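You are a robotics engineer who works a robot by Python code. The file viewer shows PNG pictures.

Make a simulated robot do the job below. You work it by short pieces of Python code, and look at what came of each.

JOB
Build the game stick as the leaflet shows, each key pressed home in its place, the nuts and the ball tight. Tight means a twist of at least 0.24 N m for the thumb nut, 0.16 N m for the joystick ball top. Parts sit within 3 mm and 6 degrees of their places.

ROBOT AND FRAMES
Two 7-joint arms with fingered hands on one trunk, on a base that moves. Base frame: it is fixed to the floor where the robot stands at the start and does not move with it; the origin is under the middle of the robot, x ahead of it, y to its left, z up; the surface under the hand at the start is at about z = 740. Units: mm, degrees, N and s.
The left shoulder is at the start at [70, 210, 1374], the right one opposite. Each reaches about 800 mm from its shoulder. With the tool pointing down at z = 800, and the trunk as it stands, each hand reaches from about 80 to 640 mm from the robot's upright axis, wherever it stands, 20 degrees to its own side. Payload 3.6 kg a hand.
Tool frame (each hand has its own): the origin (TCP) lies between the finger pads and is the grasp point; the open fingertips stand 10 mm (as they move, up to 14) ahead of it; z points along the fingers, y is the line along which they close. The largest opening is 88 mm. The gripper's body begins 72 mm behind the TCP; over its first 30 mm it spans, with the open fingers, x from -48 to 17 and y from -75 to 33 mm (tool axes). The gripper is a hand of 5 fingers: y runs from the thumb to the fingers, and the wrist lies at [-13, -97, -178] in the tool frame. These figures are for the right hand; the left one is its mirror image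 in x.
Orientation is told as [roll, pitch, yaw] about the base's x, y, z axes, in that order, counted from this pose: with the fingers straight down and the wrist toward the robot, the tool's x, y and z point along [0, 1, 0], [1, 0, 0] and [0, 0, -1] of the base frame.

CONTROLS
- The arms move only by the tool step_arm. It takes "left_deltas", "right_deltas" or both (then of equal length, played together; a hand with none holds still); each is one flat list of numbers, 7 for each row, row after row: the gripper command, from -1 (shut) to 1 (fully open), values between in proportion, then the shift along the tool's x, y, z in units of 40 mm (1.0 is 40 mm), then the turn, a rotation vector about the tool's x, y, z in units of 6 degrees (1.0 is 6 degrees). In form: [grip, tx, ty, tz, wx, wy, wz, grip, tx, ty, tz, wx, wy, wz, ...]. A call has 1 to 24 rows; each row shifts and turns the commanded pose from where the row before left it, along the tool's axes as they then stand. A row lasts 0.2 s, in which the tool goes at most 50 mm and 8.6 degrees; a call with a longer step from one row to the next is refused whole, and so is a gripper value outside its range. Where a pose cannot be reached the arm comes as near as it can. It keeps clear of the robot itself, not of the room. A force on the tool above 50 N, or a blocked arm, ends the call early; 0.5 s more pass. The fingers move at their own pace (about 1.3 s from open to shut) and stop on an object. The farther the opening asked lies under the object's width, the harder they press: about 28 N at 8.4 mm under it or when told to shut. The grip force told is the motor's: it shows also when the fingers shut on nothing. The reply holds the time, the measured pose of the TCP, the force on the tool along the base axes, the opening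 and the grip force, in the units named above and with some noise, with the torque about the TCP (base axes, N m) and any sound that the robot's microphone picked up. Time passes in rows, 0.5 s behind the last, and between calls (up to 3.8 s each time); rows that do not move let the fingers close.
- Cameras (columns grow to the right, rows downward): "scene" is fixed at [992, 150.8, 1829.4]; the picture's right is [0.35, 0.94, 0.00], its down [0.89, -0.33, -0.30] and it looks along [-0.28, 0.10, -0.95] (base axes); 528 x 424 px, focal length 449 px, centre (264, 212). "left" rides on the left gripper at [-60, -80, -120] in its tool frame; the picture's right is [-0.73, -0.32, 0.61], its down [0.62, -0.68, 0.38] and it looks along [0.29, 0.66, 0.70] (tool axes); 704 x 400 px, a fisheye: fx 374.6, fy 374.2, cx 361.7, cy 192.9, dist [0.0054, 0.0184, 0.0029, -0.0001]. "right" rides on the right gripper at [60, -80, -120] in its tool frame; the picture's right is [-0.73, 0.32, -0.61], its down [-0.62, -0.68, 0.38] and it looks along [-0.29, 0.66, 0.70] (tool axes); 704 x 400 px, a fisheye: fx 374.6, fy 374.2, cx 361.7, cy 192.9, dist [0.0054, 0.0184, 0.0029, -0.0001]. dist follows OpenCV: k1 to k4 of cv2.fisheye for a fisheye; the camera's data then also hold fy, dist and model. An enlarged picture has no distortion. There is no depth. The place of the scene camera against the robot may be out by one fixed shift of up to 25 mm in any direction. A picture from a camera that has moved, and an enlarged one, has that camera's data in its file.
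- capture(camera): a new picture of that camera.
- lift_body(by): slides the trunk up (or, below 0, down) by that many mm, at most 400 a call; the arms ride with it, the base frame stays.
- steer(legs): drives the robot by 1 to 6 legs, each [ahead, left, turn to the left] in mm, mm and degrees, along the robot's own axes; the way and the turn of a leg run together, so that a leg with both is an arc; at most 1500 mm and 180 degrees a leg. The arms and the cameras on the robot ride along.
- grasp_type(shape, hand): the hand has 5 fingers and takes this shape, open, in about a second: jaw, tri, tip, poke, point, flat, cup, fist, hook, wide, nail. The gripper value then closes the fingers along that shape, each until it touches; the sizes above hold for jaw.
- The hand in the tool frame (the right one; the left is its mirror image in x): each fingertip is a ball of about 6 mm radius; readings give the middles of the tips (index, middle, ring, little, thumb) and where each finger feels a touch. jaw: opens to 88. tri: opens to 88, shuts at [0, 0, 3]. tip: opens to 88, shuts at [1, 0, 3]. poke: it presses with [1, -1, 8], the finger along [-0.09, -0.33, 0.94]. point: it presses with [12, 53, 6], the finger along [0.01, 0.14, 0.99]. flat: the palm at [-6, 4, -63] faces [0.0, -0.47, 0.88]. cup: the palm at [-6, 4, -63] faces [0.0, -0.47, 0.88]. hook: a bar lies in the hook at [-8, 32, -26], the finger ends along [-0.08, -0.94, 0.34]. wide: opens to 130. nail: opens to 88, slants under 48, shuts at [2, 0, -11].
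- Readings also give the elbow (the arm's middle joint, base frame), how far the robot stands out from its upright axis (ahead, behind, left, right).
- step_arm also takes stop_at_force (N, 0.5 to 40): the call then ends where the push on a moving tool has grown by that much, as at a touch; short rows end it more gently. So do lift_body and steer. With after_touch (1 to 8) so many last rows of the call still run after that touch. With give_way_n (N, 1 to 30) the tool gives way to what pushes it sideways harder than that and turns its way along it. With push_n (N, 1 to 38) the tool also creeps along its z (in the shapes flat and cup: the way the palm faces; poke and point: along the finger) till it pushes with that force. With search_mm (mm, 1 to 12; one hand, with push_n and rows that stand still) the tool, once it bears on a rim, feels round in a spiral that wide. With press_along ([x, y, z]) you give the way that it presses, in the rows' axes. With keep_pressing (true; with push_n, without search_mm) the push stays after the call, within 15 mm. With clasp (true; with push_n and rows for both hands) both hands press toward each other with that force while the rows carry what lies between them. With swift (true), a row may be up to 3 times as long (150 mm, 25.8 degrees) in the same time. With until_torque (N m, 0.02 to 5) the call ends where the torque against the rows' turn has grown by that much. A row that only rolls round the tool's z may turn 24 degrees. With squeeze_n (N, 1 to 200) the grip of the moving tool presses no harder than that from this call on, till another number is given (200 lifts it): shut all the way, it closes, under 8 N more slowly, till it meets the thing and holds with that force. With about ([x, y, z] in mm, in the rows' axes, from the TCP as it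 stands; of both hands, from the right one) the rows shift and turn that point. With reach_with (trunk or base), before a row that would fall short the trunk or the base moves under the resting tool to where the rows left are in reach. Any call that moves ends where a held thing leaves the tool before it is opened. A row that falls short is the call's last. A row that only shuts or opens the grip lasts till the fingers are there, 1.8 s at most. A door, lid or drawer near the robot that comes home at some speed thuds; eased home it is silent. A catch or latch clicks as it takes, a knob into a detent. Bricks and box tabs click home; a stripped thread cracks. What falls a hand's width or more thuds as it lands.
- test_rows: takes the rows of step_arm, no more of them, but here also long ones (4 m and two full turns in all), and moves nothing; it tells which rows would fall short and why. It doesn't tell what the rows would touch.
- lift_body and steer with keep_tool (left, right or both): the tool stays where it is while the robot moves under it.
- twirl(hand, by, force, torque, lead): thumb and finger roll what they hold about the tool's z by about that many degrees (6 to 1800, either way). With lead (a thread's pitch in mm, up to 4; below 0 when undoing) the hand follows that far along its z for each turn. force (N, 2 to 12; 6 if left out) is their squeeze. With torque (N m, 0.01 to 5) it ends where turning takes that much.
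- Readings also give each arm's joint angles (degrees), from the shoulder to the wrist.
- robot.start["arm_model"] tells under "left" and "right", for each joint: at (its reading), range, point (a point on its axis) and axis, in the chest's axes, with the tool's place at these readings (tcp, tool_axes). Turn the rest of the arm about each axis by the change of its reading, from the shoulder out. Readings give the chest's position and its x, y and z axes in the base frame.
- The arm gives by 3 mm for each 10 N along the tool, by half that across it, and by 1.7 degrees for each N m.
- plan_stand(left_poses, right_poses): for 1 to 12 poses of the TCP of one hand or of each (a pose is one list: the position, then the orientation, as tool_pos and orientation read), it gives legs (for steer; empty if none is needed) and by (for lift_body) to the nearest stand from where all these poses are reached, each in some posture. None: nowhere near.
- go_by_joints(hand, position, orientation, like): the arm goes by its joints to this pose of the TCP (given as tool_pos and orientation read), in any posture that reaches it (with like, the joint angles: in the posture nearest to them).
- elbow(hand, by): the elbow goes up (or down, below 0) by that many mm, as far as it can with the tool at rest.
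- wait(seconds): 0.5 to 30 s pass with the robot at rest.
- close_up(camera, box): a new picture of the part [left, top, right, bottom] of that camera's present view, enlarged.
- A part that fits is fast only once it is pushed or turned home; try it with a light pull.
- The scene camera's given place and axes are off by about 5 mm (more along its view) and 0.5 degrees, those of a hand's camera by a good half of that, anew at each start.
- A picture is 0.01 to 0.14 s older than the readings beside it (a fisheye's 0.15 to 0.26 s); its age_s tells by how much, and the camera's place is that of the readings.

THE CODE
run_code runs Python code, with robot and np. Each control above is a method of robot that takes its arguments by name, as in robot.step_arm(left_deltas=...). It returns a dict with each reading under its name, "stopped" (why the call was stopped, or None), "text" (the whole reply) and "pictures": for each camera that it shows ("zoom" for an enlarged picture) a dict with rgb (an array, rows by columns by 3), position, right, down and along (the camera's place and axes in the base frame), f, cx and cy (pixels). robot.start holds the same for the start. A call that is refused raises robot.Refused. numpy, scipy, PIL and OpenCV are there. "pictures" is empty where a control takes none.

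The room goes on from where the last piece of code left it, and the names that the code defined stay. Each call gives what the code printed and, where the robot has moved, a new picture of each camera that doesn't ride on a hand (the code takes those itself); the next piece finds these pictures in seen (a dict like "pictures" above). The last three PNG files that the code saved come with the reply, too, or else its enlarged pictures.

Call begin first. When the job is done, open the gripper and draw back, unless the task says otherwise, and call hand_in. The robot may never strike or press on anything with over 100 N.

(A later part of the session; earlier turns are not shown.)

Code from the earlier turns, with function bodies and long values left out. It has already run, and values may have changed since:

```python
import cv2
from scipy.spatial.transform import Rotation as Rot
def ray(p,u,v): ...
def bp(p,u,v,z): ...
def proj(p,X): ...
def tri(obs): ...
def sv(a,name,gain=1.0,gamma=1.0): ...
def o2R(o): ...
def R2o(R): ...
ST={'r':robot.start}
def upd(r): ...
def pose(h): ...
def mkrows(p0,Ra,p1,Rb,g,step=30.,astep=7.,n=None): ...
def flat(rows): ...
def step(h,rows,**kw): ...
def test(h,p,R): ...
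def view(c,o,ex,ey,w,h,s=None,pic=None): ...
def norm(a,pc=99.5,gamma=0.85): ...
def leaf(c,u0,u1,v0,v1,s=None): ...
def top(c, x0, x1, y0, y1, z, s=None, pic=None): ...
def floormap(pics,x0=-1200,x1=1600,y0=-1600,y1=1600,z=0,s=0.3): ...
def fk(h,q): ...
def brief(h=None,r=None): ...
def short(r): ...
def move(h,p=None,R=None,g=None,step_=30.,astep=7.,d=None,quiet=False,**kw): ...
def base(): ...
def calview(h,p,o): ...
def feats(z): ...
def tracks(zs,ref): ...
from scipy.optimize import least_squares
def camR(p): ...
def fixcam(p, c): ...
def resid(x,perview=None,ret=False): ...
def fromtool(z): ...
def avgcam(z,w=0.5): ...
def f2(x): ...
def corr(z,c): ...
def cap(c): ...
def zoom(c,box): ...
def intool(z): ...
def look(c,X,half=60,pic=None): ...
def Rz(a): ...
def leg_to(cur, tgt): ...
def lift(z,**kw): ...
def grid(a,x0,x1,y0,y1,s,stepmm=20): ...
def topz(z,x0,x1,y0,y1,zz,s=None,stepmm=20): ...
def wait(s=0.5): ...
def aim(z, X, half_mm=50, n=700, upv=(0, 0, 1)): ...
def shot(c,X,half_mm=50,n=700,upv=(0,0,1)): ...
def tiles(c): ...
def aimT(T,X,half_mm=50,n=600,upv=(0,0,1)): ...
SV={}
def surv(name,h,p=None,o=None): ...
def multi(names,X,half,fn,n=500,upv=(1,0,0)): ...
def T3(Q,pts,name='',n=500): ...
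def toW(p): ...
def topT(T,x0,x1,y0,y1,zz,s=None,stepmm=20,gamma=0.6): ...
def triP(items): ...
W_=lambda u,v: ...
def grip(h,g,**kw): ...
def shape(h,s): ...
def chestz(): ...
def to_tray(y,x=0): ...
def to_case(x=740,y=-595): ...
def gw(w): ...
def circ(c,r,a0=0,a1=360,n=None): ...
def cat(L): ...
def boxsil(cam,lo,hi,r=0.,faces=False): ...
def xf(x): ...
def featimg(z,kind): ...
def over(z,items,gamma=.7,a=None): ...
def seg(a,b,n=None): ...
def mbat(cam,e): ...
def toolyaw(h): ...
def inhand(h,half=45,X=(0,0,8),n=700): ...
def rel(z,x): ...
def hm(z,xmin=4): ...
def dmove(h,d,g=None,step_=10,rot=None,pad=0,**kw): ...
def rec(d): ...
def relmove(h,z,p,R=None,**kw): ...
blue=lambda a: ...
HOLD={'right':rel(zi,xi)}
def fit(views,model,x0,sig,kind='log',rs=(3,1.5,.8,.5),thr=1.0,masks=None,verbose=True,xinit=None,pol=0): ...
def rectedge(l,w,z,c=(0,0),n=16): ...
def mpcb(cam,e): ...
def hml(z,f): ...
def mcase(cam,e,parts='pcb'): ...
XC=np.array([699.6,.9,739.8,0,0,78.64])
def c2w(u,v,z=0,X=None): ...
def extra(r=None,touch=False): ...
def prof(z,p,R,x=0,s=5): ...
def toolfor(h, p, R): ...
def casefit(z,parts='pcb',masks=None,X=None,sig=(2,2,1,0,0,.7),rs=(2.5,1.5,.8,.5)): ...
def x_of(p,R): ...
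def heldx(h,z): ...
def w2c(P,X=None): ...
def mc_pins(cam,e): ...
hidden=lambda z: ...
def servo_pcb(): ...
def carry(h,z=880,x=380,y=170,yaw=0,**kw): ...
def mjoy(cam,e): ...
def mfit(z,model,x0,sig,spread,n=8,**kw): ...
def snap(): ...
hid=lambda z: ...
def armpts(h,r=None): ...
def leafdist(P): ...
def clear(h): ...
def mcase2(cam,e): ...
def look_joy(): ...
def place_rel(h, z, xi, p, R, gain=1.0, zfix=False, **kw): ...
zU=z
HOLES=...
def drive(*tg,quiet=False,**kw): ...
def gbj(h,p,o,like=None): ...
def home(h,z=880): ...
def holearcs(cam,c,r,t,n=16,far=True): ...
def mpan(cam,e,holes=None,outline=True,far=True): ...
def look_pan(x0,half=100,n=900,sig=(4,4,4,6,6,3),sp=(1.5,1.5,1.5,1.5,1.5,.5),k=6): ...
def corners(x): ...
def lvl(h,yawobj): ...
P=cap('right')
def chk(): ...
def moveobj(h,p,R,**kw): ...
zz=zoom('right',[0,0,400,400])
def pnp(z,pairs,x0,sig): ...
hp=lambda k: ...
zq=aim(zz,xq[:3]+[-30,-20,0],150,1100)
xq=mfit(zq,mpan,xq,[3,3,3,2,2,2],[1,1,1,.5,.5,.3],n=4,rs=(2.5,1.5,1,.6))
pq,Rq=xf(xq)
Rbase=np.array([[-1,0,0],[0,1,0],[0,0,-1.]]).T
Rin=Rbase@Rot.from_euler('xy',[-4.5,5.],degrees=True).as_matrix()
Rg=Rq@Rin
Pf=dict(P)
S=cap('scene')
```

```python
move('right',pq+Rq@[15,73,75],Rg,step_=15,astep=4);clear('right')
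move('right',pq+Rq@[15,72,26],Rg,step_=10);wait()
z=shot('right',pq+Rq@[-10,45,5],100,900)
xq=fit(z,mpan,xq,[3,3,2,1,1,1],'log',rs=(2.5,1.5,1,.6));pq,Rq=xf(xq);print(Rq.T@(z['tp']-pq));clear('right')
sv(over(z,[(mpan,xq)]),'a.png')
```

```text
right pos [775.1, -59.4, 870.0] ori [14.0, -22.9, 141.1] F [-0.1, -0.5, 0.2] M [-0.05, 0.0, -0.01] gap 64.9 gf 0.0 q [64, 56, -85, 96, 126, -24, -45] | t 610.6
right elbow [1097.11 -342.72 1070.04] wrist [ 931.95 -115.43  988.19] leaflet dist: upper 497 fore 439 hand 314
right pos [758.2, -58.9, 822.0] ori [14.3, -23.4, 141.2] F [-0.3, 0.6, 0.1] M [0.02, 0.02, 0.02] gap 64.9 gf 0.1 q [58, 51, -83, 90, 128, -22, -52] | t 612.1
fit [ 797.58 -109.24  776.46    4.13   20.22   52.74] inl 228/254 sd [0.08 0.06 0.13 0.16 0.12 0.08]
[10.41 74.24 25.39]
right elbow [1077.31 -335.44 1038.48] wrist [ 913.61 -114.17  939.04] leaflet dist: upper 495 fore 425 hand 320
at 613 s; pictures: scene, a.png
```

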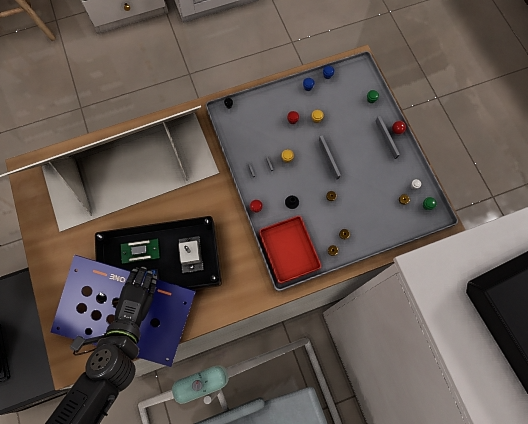

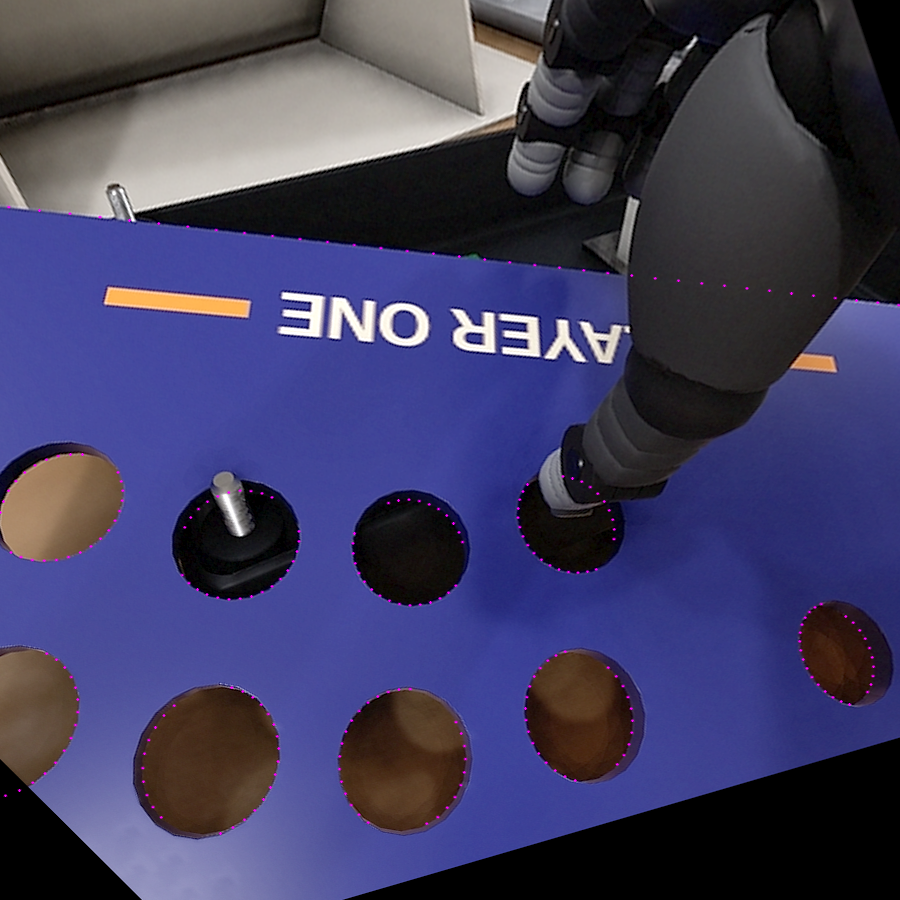

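```python
grip('right',gw(61))
relmove('right',z,pq+Rq@[15,72.5,17],Rq@Rin,step_=4,pad=1);wait()
z=shot('right',pq+Rq@[-10,45,5],100,900)
xq=fit(z,mpan,xq,[3,3,2,1,1,1],'log',rs=(2.5,1.5,1,.6));pq,Rq=xf(xq);print(Rq.T@(z['tp']-pq),ST['r']['right_fingertips'])
relmove('right',z,pq+Rq@[15,72.5,2],step_=2,stop_at_force=2);brief('right');extra(touch=True);wait()
z=shot('right',pq+Rq@[-10,45,5],90,800)
xq=fit(z,mpan,xq,[3,3,2,1,1,1],'log',rs=(2.5,1.5,1,.6));pq,Rq=xf(xq);print(Rq.T@(z['tp']-pq))
def tipsin(z,x):
    p,R=xf(x);print('tips in panel',[(R.T@(z['tp']+z['tR']@np.array(t)-p)).round(1).tolist() for t in np.array(ST['r']['right_fingertips'])[[4,0,1,2]]])
tipsin(z,xq)
sv(norm(z['rgb']),'a.png')
```

```text
fit [ 797.   -108.65  776.27    4.18   20.28   52.71] inl 227/251 sd [0.08 0.06 0.13 0.15 0.12 0.08]
[16.12 72.4  17.46] [[5.1, 35.8, 3.0], [-8.7, 36.0, 3.3], [-23.7, 36.9, 0.2], [-34.7, 38.1, -11.6], [0.8, -37.8, 1.7]]
right pos [754.4, -55.5, 797.4] ori [14.8, -22.9, 140.1] F [0.4, -0.8, -0.4] M [0.03, 0.01, -0.01] gap 60.3 gf 0.1 q [54, 48, -81, 86, 128, -22, -55] | t 617.0
fit [ 797.4  -109.11  776.67    4.16   20.23   52.69] inl 191/216 sd [0.09 0.07 0.14 0.17 0.13 0.1 ]
[15.24 71.39  0.85]
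tips in panel [[14.1, 33.8, -3.7], [10.1, 107.3, 1.1], [23.8, 107.6, -0.4], [39.0, 108.2, 1.4]]
at 618 s; pictures: scene, a.png
```

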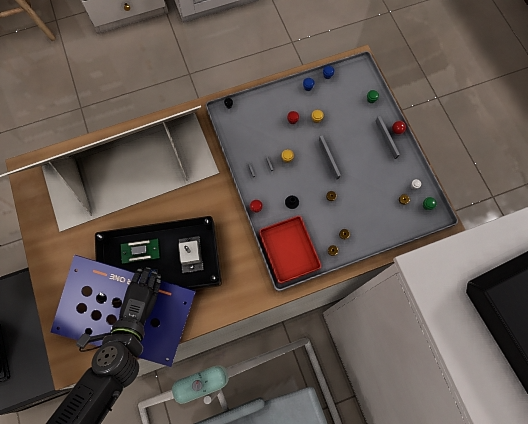

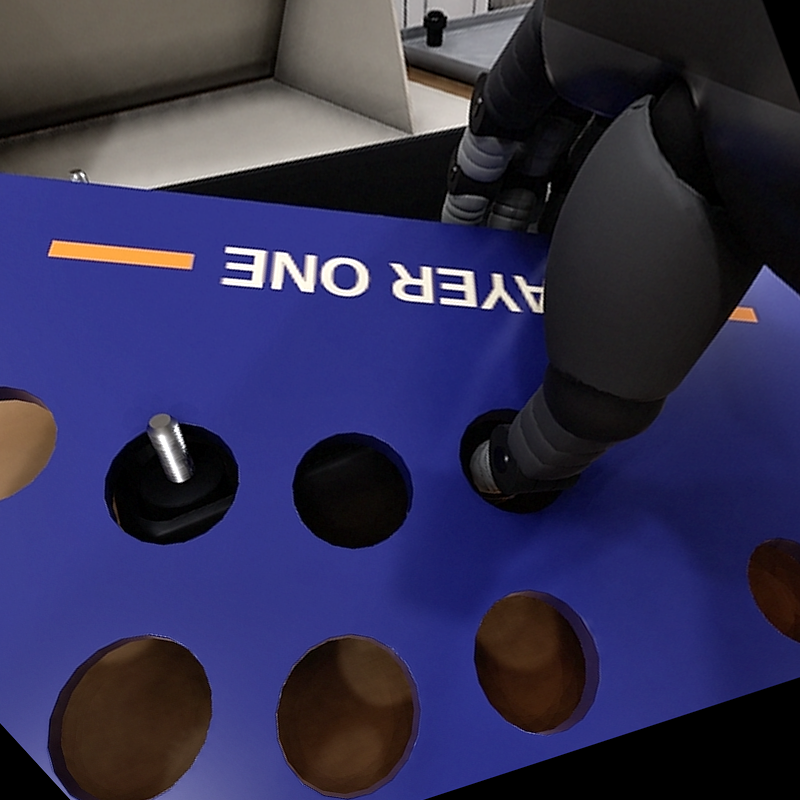

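```python
print('thumb in case frame when shut',w2c(pq+Rq@[14,39,-2.5]))
dmove('right',Rq[:,2]*1.3+Rq[:,1]*.7,pad=1)
grip('right',-1,squeeze_n=24);brief('right');extra(touch=True);wait()
z,xp=look_pan(xq,sp=(1,1,1,1,1,.5),k=3);tipsin(z,xp)
r=dmove('right',[1.5,0,12],step_=1.5,stop_at_force=8);wait();brief('right');extra(touch=True)
P=cap('right');z,xp=look_pan(heldx('right',P),sp=(1,1,1,1.5,1.5,.5),k=5);tipsin(z,xp);print(corners(xp))
sv(over(z,[(mpan,xp)]),'a.png')
```

```text
thumb in case frame when shut [-58.94  89.6   44.79]
right pos [754.8, -54.4, 797.9] ori [14.7, -23.1, 140.1] F [0.0, -0.4, -0.2] M [0.12, 0.09, 0.03] gap 44.1 gf 24.0 q [54, 48, -81, 86, 128, -22, -55] | t 619.6
  >> right_touch: [[4.5, 28.0, 3.4], [-10.4, 27.2, 3.2], [-23.4, 27.3, 0.1], [-35.7, 26.1, -5.8], [1.1, -28.4, -1.3]]
mfit [ 797.23 -110.02  777.75    4.58   19.84   51.39] inl 215 0.87
tcp in panel [15.33 72.41  1.35] tilt in hand [-4.69  5.67 -1.18]
tips in panel [[15.1, 41.6, -3.2], [10.2, 103.3, 1.7], [24.1, 103.7, 0.5], [38.2, 104.2, 2.4]]
right pos [755.9, -54.7, 812.8] ori [15.0, -22.7, 140.0] F [-0.6, 0.1, -3.5] M [0.14, 0.12, -0.02] gap 43.5 gf 24.7 q [58, 49, -85, 88, 130, -21, -53] | t 623.0
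  >> right_touch: [[5.3, 28.3, 2.4], [-9.1, 26.6, 3.6], [-23.2, 28.5, 0.0], [-36.0, 25.7, -5.4], [-0.6, -27.6, -1.6]]
mfit [ 798.3  -110.03  792.09    3.92   19.69   51.75] inl 219 0.88
tcp in panel [15.38 72.25  1.32] tilt in hand [-4.82  5.58 -0.79]
tips in panel [[15.1, 42.3, -3.7], [10.4, 103.2, 1.7], [23.1, 103.4, -0.5], [38.4, 103.9, 2.4]]
[[ 941.22  -49.22  745.2 ]
 [ 807.96   61.52  800.88]
 [ 775.46 -270.63  788.81]
 [ 642.19 -159.88  844.49]]
at 623 s; pictures: scene, a.png
```

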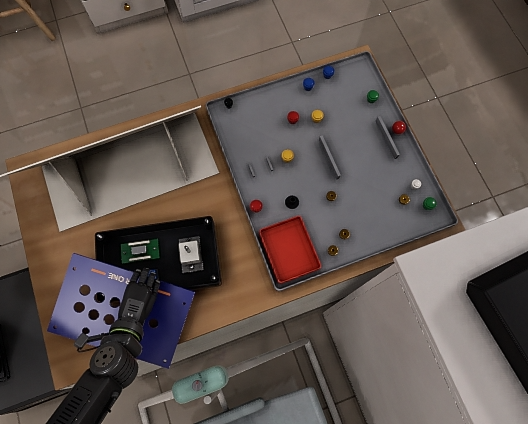

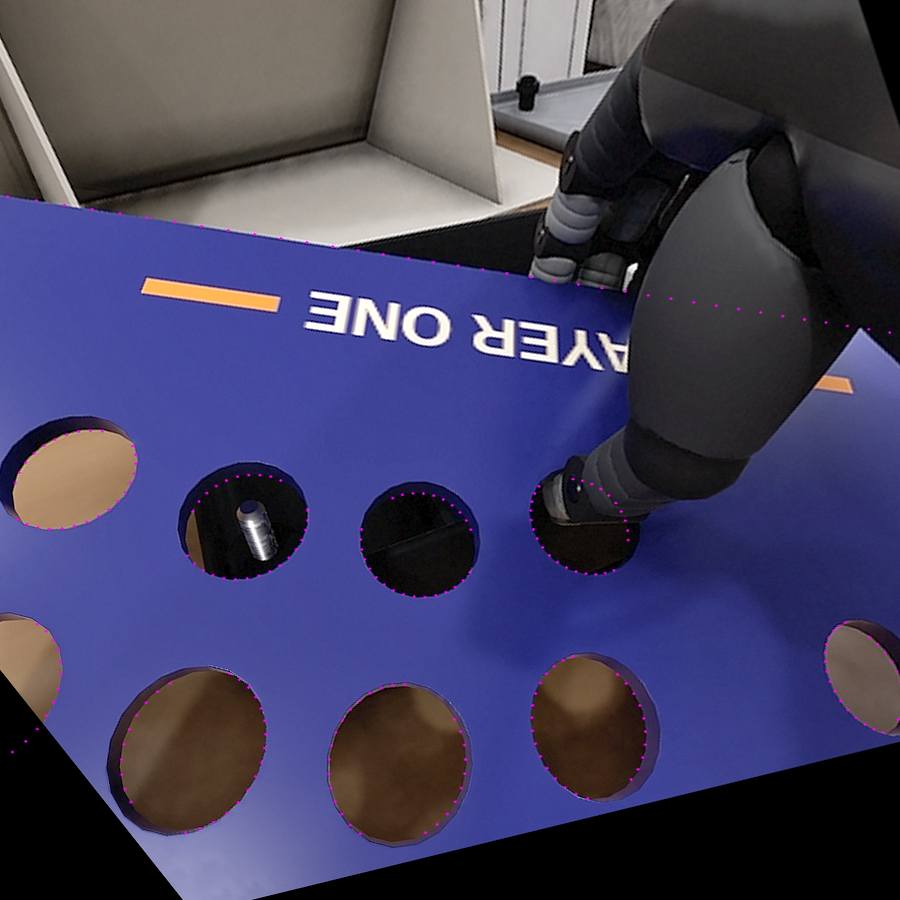

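```python
dmove('right',[0,0,22],step_=3)
p,R=pose('right')
r=move('right',[745,-45,846],lvl('right',56),step_=4,astep=1.2);z,xp=chk();tipsin(z,xp);print(corners(xp)[:,2])
if not r['stopped']:
    r=moveobj('right',c2w(0,0,103),Rz(78.6),step_=5,astep=1.2);z,xp=chk();tipsin(z,xp);print(corners(xp)[:,2],w2c(xp[:3]));clear('right')
sv(over(z,[(mpan,xp)]),'a.png')
```

```text
right pos [745.0, -44.9, 846.2] ori [5.6, -5.1, 146.8] F [-0.2, -0.2, -3.0] M [0.15, 0.13, 0.0] gap 43.5 gf 23.6 q [86, 42, -110, 91, 105, -26, -18] | t 629.1
mfit [794.9  -97.55 845.58  -0.05  -0.12  55.82] inl 216 0.9
tcp in panel [15.5  72.04  1.24] tilt in hand [-5.02  5.6  -1.18]
tips in panel [[15.4, 42.1, -3.9], [10.4, 102.9, 1.7], [23.0, 103.2, -0.4], [38.3, 103.8, 2.4]]
[845.81 845.41 845.7  845.3 ]
right pos [633.7, 30.8, 844.0] ori [5.6, -4.4, 169.4] F [-0.6, -0.6, -3.0] M [0.05, 0.18, 0.01] gap 42.9 gf 24.4 q [77, 7, -91, 38, 124, -57, -62] | t 636.2
mfit [701.32   2.92 844.48  -0.66  -0.57  78.94] inl 213 0.89
tcp in panel [15.16 72.16  0.88] tilt in hand [-5.13  5.   -0.77]
tips in panel [[15.3, 42.7, -4.3], [9.0, 103.6, 1.1], [25.0, 103.8, 0.1], [38.2, 103.8, 2.4]]
[844.15 841.97 846.77 844.59] [  2.32   1.29 104.68]
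right elbow [ 869.31 -221.25 1076.72] wrist [ 746.72   36.67 1012.77] leaflet dist: upper 382 fore 253 hand 201
at 637 s; pictures: scene, a.png
```

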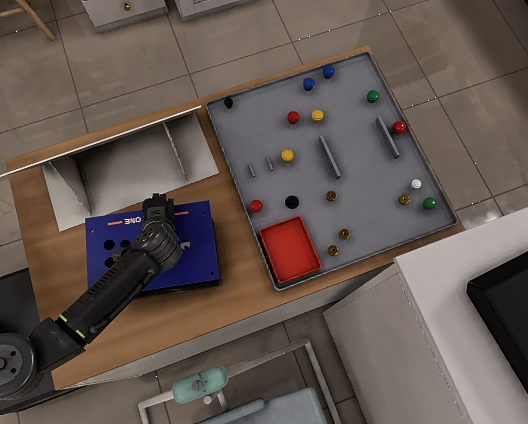

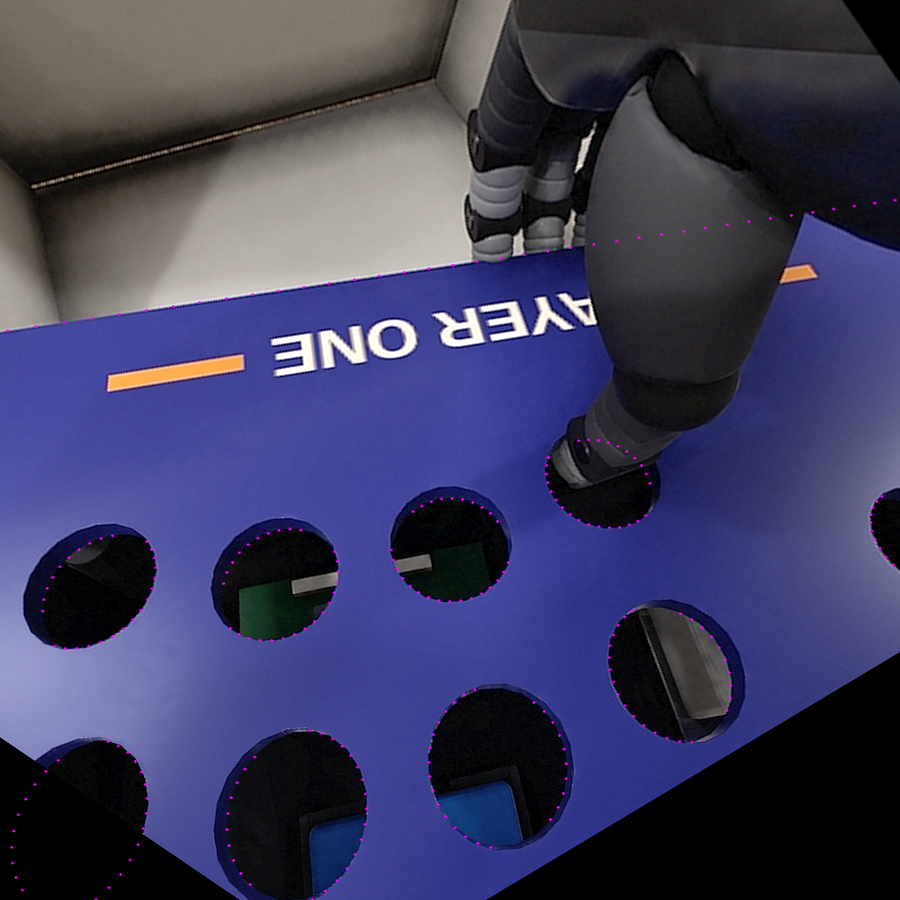

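```python
q=aim(zz,c2w(-80,0,30),110,1000)
x1=fit(q,mpcb,x_of(c2w(-45.05,-29.77,11.6),Rz(78.5)),[3,3,1,0,0,2],'log',rs=(3,2,1,.5));print(w2c(x1[:3]))
for nme,(u,v),(a,b) in[('SE',(512,272),(-126,-68)),('NE',(319,508),(-126,68))]:print(nme,w2c(bp(zz,u,v,803.8)))
place_rel('right',z,xp,c2w(0,0,96),Rz(78.6),step_=3,pad=1)
r=dmove('right',[0,0,-26],step_=2.5,stop_at_force=2.5);brief('right')
wait();z=shot('right',c2w(15,-30,70),120,1100)
xp=mfit(z,mpan,heldx('right',z),[3,3,3,2,2,2],[.5]*6,n=3,rs=(2.5,1.5,1,.6));print(w2c(xp[:3]),corners(xp)[:,2])
sv(over(z,[(mpan,xp)]),'a.png')
zs=zoom('scene',[80,195,230,305]);sv(norm(zs['rgb'],gamma=.6),'b.png')
```

```text
fit [660.57 -38.48 752.84   0.     0.    78.39] inl 130/184 sd [0.14 0.11 0.34 0.15]
[-46.29 -30.51  13.04]
SE [-127.65  -68.99   64.  ]
NE [-126.38   67.67   64.  ]
right pos [629.3, 28.6, 811.8] ori [4.9, -5.3, 169.2] F [-0.4, 0.1, -3.9] M [0.06, 0.15, -0.02] gap 43.0 gf 24.4 q [73, 5, -89, 33, 124, -56, -67] | t 640.6
mfit [695.82  -0.6  810.04   0.55  -0.11  77.54] inl 224 0.88
[-2.21 -3.41 70.24] [811.39 811.42 808.66 808.69]
at 641 s; pictures: scene, a.png, b.png
```

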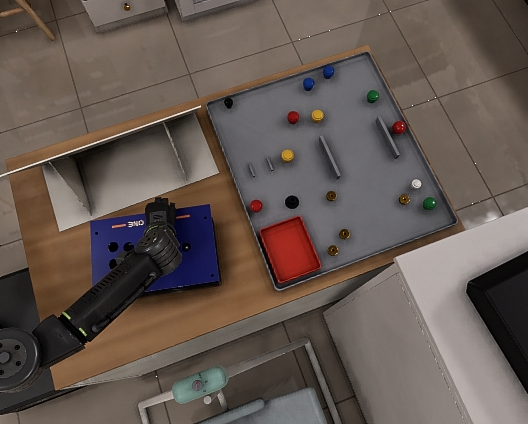

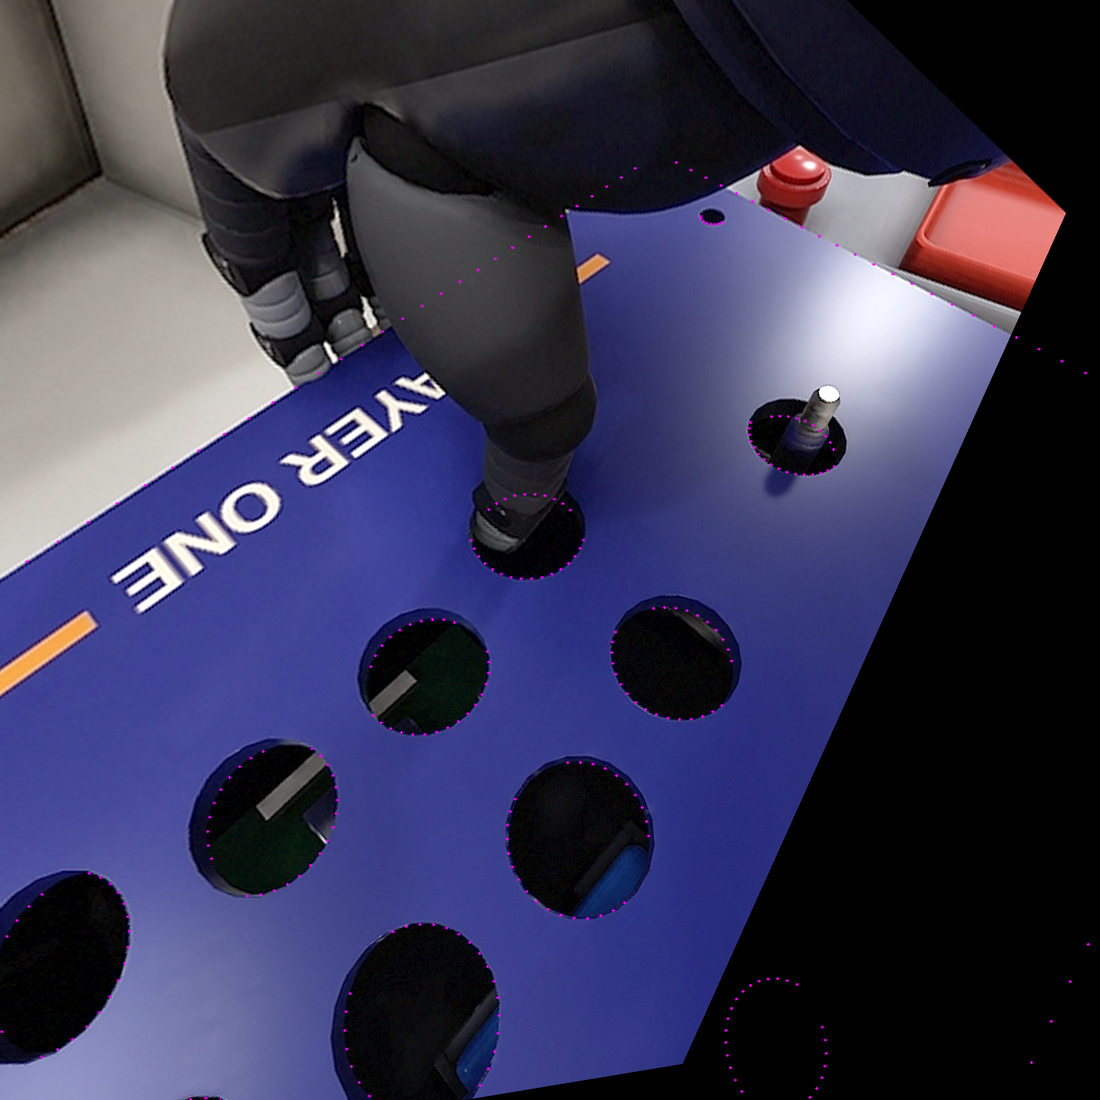

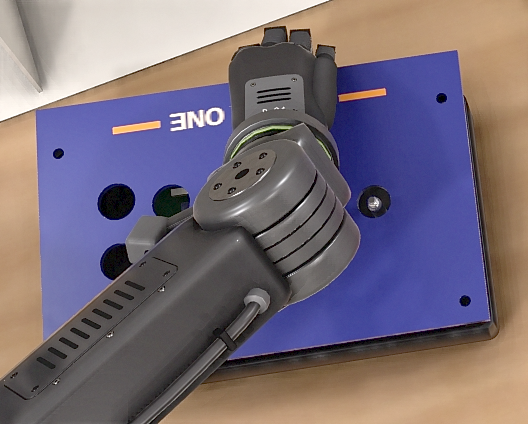

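```python
def mshaft(cam,e): return circ([0,0,0],2.3,n=24)
def pan_meas():
    wait();z=shot('right',c2w(15,-30,70),120,1200)
    xp=mfit(z,mpan,heldx('right',z),[3,3,3,2,2,2],[.5]*6,n=2,rs=(2,1,.6));HOLD['right']=rel(z,xp)
    q=proj(z,c2w(74.1,-4.3,90.7));u,v=int(q[0]),int(q[1]);g=z['rgb'][v-22:v+22,u-22:u+22].min(-1).astype(float)
    m=g>0.85*g.max();n,lab,st,cen=cv2.connectedComponentsWithStats(m.astype(np.uint8));k=1+st[1:,4].argmax()
    s=w2c(bp(z,u-22+cen[k,0],v-22+cen[k,1],830.5))
    print('panel',w2c(xp[:3]),'yaw',(xp[5]-XC[5]).round(2),'corners',corners(xp)[:,2],'shaft seen at',s,st[k,4])
    return z,xp,s
print(w2c(bp(z,829,394,830.5)))
for it in range(4):
    z,xp,s=pan_meas()
    off=0.5*(s-[74.1,-4.3,0])
    c=w2c(xp[:3])-off
    if np.hypot(c[0],c[1])<.7 and abs(xp[5]-78.6)<.3:break
    place_rel('right',z,xp,c2w(off[0],off[1],69),Rz(78.6),gain=.75,step_=2,pad=1)
zs=zoom('scene',[80,195,230,305]);sv(norm(zs['rgb'],gamma=.6),'b.png')
```

```text
[73.64 -5.43 90.7 ]
mfit [696.64   0.7  810.29   0.71  -0.3   78.71] inl 230 0.88
panel [-0.78 -2.86 70.49] yaw 0.07 corners [812.35 811.88 808.66 808.18] shaft seen at [73.81 -5.48 90.7 ] 240
mfit [698.71   1.01 808.24  -0.01   0.07  78.38] inl 224 0.85
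panel [-0.07 -0.89 68.44] yaw -0.26 corners [808.08 808.28 808.21 808.42] shaft seen at [74.9  -4.93 90.7 ] 249
mfit [698.81   1.05 808.24  -0.01   0.06  78.37] inl 225 0.86
panel [-0.01 -0.8  68.44] yaw -0.27 corners [808.11 808.28 808.21 808.38] shaft seen at [74.92 -4.86 90.7 ] 258
at 644 s; pictures: scene, b.png
```

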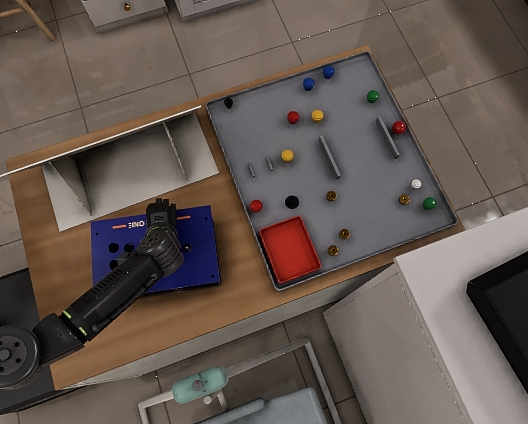

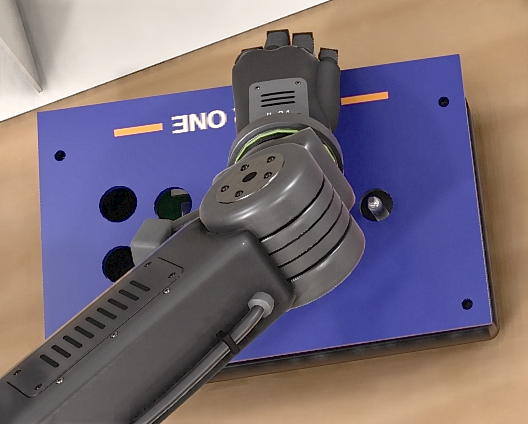

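```python
r=dmove('right',[0.4,0,-18],step_=1.5,stop_at_force=3,rot=[0,0,.15]);brief('right')
z,xp,s=pan_meas()
def holes_scene():
    ims=[]
    for a,b in[(-126,-68),(126,-68),(-126,68),(126,68)]:
        q=proj(S,c2w(a,b,60))+SOFF;zs=zoom('scene',[q[0]-10,q[1]-8,q[0]+10,q[1]+8]);ims.append(cv2.resize(norm(zs['rgb'],gamma=.6),(300,240)))
    return np.vstack([np.hstack(ims[:2]),np.hstack(ims[2:])])
SOFF=np.array([0,0]);sv(holes_scene(),'a.png')
```

```text
right pos [632.3, 28.3, 794.6] ori [5.4, -5.4, 169.2] F [-2.3, 0.5, -3.3] M [0.08, 0.15, 0.01] gap 42.8 gf 24.1 q [71, 3, -88, 27, 124, -57, -70] | t 647.0
  >> stopped in row 12 (right hand): the force on the tool changed by as much as was asked; the commanded pose now lies on the row's line, as far along as the tool got
mfit [699.86  -0.29 795.28  -0.4   -0.24  78.61] inl 219 0.85
panel [-1.12  0.49 55.48] yaw -0.03 corners [794.87 793.88 796.57 795.59] shaft seen at [73.94 -4.68 90.7 ] 230
at 648 s; pictures: scene, a.png
```

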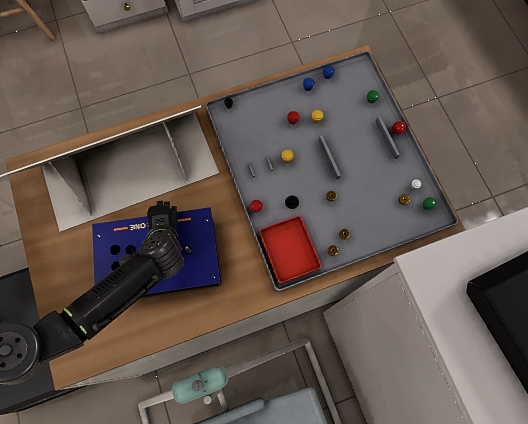

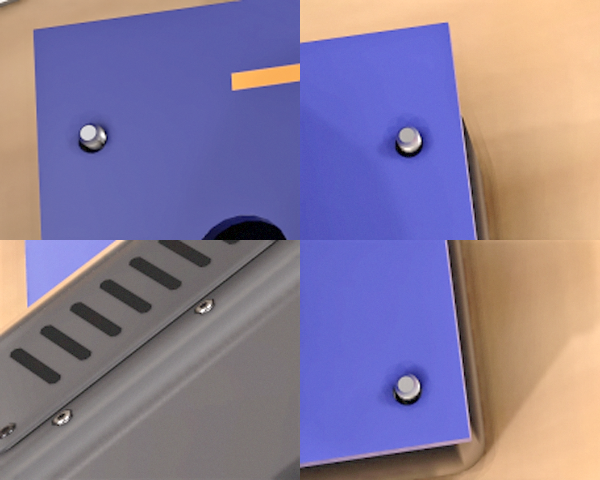

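```python
r=dmove('right',[-1,0,-7],step_=1.5,stop_at_force=5);brief('right')
z,xp,s=pan_meas()
grip('right',gw(62));brief('right');extra(touch=True)
r=dmove('right',[1,0,22],step_=2,stop_at_force=2.5);brief('right')
r=dmove('right',[0,-10,45],step_=10,stop_at_force=4);wait()
z=shot('right',c2w(-10,-20,56),130,1100)
xp=mfit(z,mpan,x_of(c2w(0,0,50),Rz(78.6)),[3,3,3,2,2,2],[.5]*6,n=2,rs=(2,1,.6));print(w2c(xp[:3]),corners(xp)[:,2])
sv(norm(z['rgb']),'a.png')
```

```text
right pos [631.6, 29.7, 788.7] ori [5.3, -5.7, 169.2] F [-0.5, 0.0, 1.5] M [0.15, 0.19, 0.09] gap 42.7 gf 23.8 q [70, 0, -87, 21, 124, -59, -74] | t 649.0
mfit [699.37   0.34 790.31  -0.05  -0.71  78.24] inl 222 0.85
panel [-0.59 -0.12 50.51] yaw -0.4 corners [791.55 789.3  791.1  788.85] shaft seen at [73.93 -4.52 90.7 ] 226
right pos [631.2, 29.8, 788.8] ori [5.4, -5.4, 169.2] F [-1.2, -0.5, 0.1] M [0.02, 0.01, 0.01] gap 62.5 gf 0.0 q [70, 0, -87, 21, 124, -59, -73] | t 651.7
right pos [632.3, 30.8, 811.1] ori [5.4, -5.4, 169.2] F [0.2, 0.8, 0.1] M [-0.01, 0.02, 0.01] gap 61.7 gf 0.0 q [72, 4, -87, 30, 123, -58, -68] | t 654.8
mfit [698.62   0.66 790.32   0.01  -0.06  78.25] inl 328 0.94
[-0.43 -0.91 50.52] [790.46 790.29 790.34 790.18]
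at 658 s; pictures: scene, a.png
```

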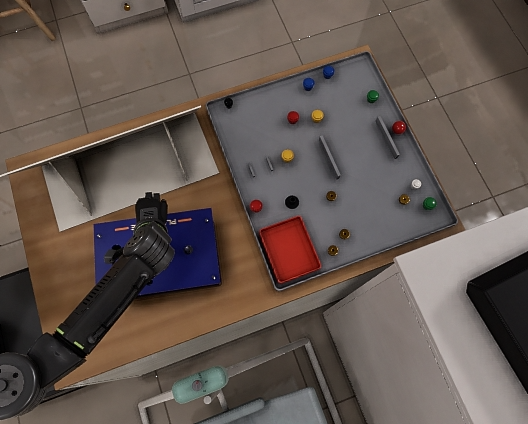

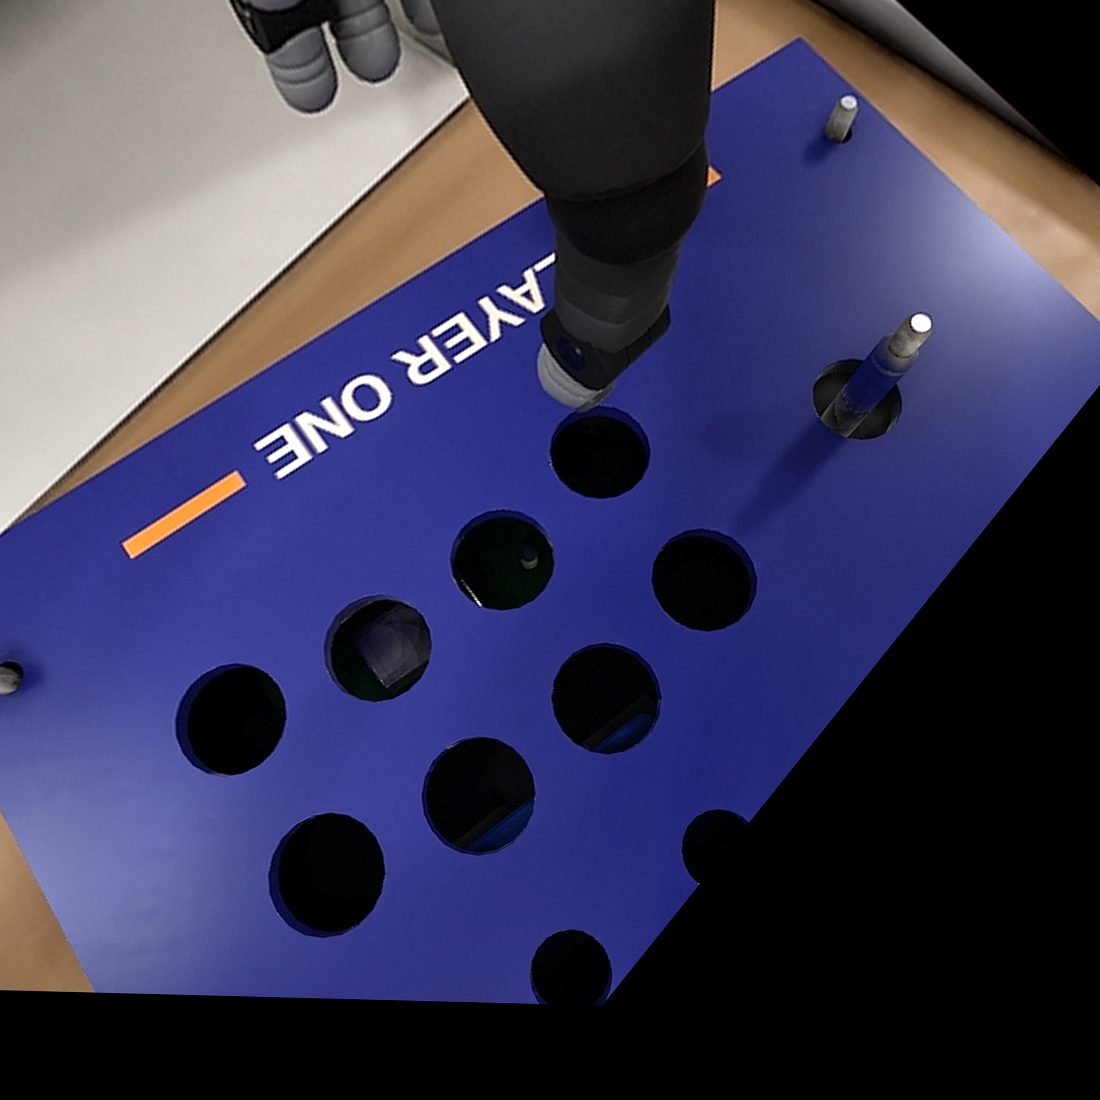

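```python
XC=np.array([699.0,.7,739.9,0,0,78.3])
lift(1260);drive((652,-800,90))
move('right',toW([430,-170,900]),[0,0,100],step_=25);home('right')
move('left',toW([330,300,860]),[0,0,85]);home('left')
shape('left','tip');shape('right','tip');grip('left',gw(38));grip('right',gw(38))
def case_to_corridor():
    b=base()
    if b[1]>-780:drive((b[0],-790,b[2]),quiet=True)
    b=base();drive((200,-800,b[2]),quiet=True);drive((200,-800,0),quiet=True)
def to_side(x=560,y=1020,hd=-90):
    case_to_corridor()
    drive((-180,-760,0),(-180,200,0),quiet=True);drive((-180,1200,0),(200,1250,0),quiet=True);drive((200,1250,hd),quiet=True);drive((x,1200,hd),quiet=True);drive((x,y+20,hd),quiet=True);drive((x,y,hd))
to_side(600,1015)
move('right',[660,530,850],[0,0,-70]);clear('right');clear('left');wait()
z=shot('right',[745,470,750],110,1000);sv(norm(z['rgb']),'a.png')
```

```text
base [ 651.2 -806.5   89.8] t 662.1
right pos [822.5, -376.4, 898.7] ori [-0.1, -0.3, 99.8] F [0.2, 0.9, -0.8] M [0.01, 0.02, -0.02] gap 61.7 gf 0.0 q [70, 58, -108, 127, 19, -59, 84] | t 665.9
right pos [822.4, -418.2, 879.5] ori [0.0, 0.2, 89.7] F [0.3, 0.4, 0.9] M [0.01, -0.01, 0.0] gap 61.7 gf 0.0 q [-2, 38, -31, 131, 4, -79, 47] | t 668.5
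left pos [353.2, -475.9, 861.6] ori [0.2, 0.3, 84.8] F [0.7, -0.5, 0.6] M [-0.02, -0.01, -0.01] gap 6.3 gf 0.1 q [-32, 22, 13, 132, 25, -65, 0] | t 670.2
left pos [483.2, -415.1, 880.0] ori [0.2, 0.2, 89.8] F [0.1, 0.3, -0.4] M [0.0, -0.02, 0.01] gap 6.3 gf 0.0 q [-2, 36, -31, 131, 3, -80, 45] | t 671.8
  >> stopped in leg 1: the robot was blocked (the scanner: something stands in an arm's way); the commanded pose is now the measured one
base [ 606.  1127.7  -89.7] t 712.4
  >> stopped in leg 1: the robot was blocked (the scanner: something stands in an arm's way); the commanded pose is now the measured one
right pos [662.3, 530.4, 850.4] ori [0.2, 0.1, -70.1] F [-0.1, -0.7, 0.1] M [-0.01, 0.0, 0.02] gap 38.3 gf 0.0 q [43, 0, -53, 62, 15, -58, 30] | t 715.2
right elbow [ 421.03  835.64 1048.26] wrist [ 616.98  619.08 1029.57] leaflet dist: upper 649 fore 445 hand 408
left elbow [ 986.51 1042.55 1003.04] wrist [ 785.23  837.66 1059.4 ] leaflet dist: upper 956 fore 711 hand 628
at 716 s; pictures: scene, a.png
```

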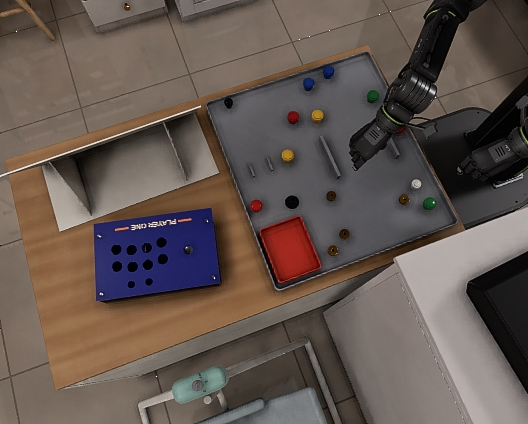

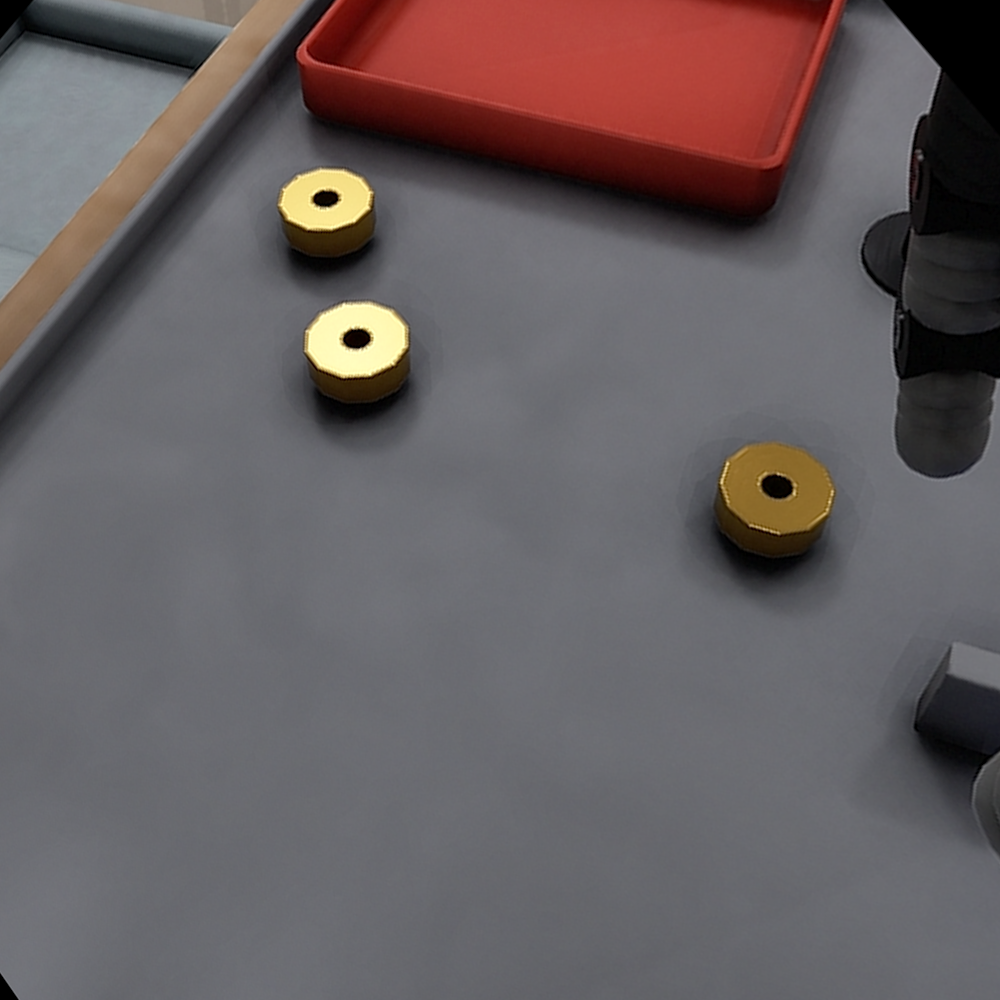

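```python
def cylsil(cam,r,z0,z1,n=8,bottom=True,top='all',nc=36):
    a=np.degrees(np.arctan2(cam[1],cam[0]));d=np.hypot(cam[0],cam[1]);h=np.degrees(np.arccos(min(1,r/max(d,1e-6)))) if d>r else 0
    L=[]
    if top=='all':L.append(circ([0,0,z1],r,n=nc))
    elif top=='far':L.append(circ([0,0,z1],r,a+95,a+265,nc//2))
    if n:
        for s in(-1,1):
            t=np.radians(a+s*88);L.append(seg([r*np.cos(t),r*np.sin(t),z0],[r*np.cos(t),r*np.sin(t),z1],n))
    if bottom:L.append(circ([0,0,z0],r,a-75,a+75,nc//2))
    return L
NUT=[11.8,10,3.1]
def mnut(cam,e):
    r,h,ri=e if len(e) else NUT
    return cat(cylsil(cam,r,0,h,6)+[circ([0,0,h],ri,n=24)])
zN=z
for nme,(u,v) in dict(C=(776,486),D=(356,338),B=(326,198)).items():
    X=bp(z,u,v,755.3);x=fit(z,mnut,[X[0],X[1],745.3,0,0,0]+NUT,[3,3,.01,0,0,0,1,2,1],'log',rs=(1.5,1,.6))
X,res=tri([(z,776,486),(zU,527,508)]);print(X,res);X,res=tri([(z,356,338),(zU,796,554)]);print(X,res);X,res=tri([(z,326,198),(zU,866,621)]);print(X,res)
carry('right',quiet=True)
drive((500,1150,-90),quiet=True);drive((500,1150,-75),quiet=True);drive((500,1050,-75));clear('left')
lift(1200,keep_tool='both');brief()
```

```text
fit [688.9  448.81 745.3    0.     0.     0.    12.15   9.55   3.24] inl 82/90 sd [0.08 0.24 0.01 0.1  0.34 0.12]
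fit [792.71 440.44 745.3    0.     0.     0.    12.27   9.35   3.15] inl 78/90 sd [0.15 0.22 0.01 0.1  0.28 0.12]
fit [821.25 397.27 745.3    0.     0.     0.    12.08   9.48   3.18] inl 75/90 sd [0.16 0.23 0.01 0.11 0.24 0.13]
[689.66 451.3  757.65] [0.69 0.69]
[792.08 442.84 757.64] [0.7 0.7]
[820.3  399.91 757.6 ] [0.81 0.81]
base [ 501.2 1053.   -75. ] t 723.2
left elbow [ 887.45 1063.95 1003.33] wrist [ 745.38  814.36 1059.82] leaflet dist: upper 910 fore 674 hand 601
  >> the left forearm leant on something, up to 27 N
left pos [753.3, 716.4, 879.2] ori [0.2, -0.2, -75.9] F [0.3, -0.2, 0.3] M [-0.02, 0.02, -0.01] gap 38.4 gf 0.1 q [19, 51, -55, 134, 9, -81, 66] | t 724.7
right pos [432.2, 637.2, 878.9] ori [-0.3, 0.0, -74.5] F [-0.5, -0.7, 0.1] M [-0.01, 0.0, 0.0] gap 38.3 gf 0.1 q [9, 49, -45, 135, 8, -80, 60] | t 724.7
  >> the left forearm leant on something, up to 27 N
at 725 s; pictures: scene
```

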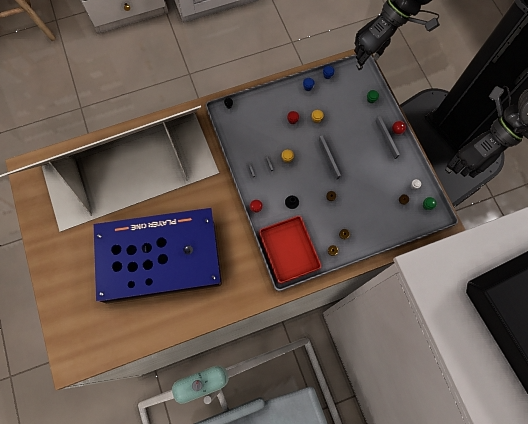

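```python
clear('left')
drive((420,1055,-75));brief('left');clear('left');wait();extra()
zs=zoom('scene',[380,150,528,424]);sv(norm(zs['rgb']),'a.png')
S0=robot.start['pictures']['scene'];S=cap('scene')
sv(np.hstack([cv2.resize(S0['rgb'][180:424,370:528],None,fx=3,fy=3,interpolation=cv2.INTER_CUBIC),cv2.resize(S['rgb'][180:424,370:528],None,fx=3,fy=3,interpolation=cv2.INTER_CUBIC)]),'b.png')
```

```text
left elbow [ 959.15 1010.37 1046.35] wrist [ 741.65  814.75 1056.56] leaflet dist: upper 903 fore 672 hand 600
base [ 417.3 1054.9  -75.2] t 726.5
left pos [672.1, 719.2, 878.7] ori [0.1, 0.1, -76.1] F [0.3, -0.3, 0.1] M [0.01, 0.01, -0.03] gap 38.4 gf 0.0 q [19, 51, -55, 134, 10, -81, 66] | t 726.5
left elbow [ 877.08 1012.01 1045.41] wrist [ 659.32  816.74 1056.35] leaflet dist: upper 883 fore 648 hand 571
at 727 s; pictures: scene, a.png, b.png
```

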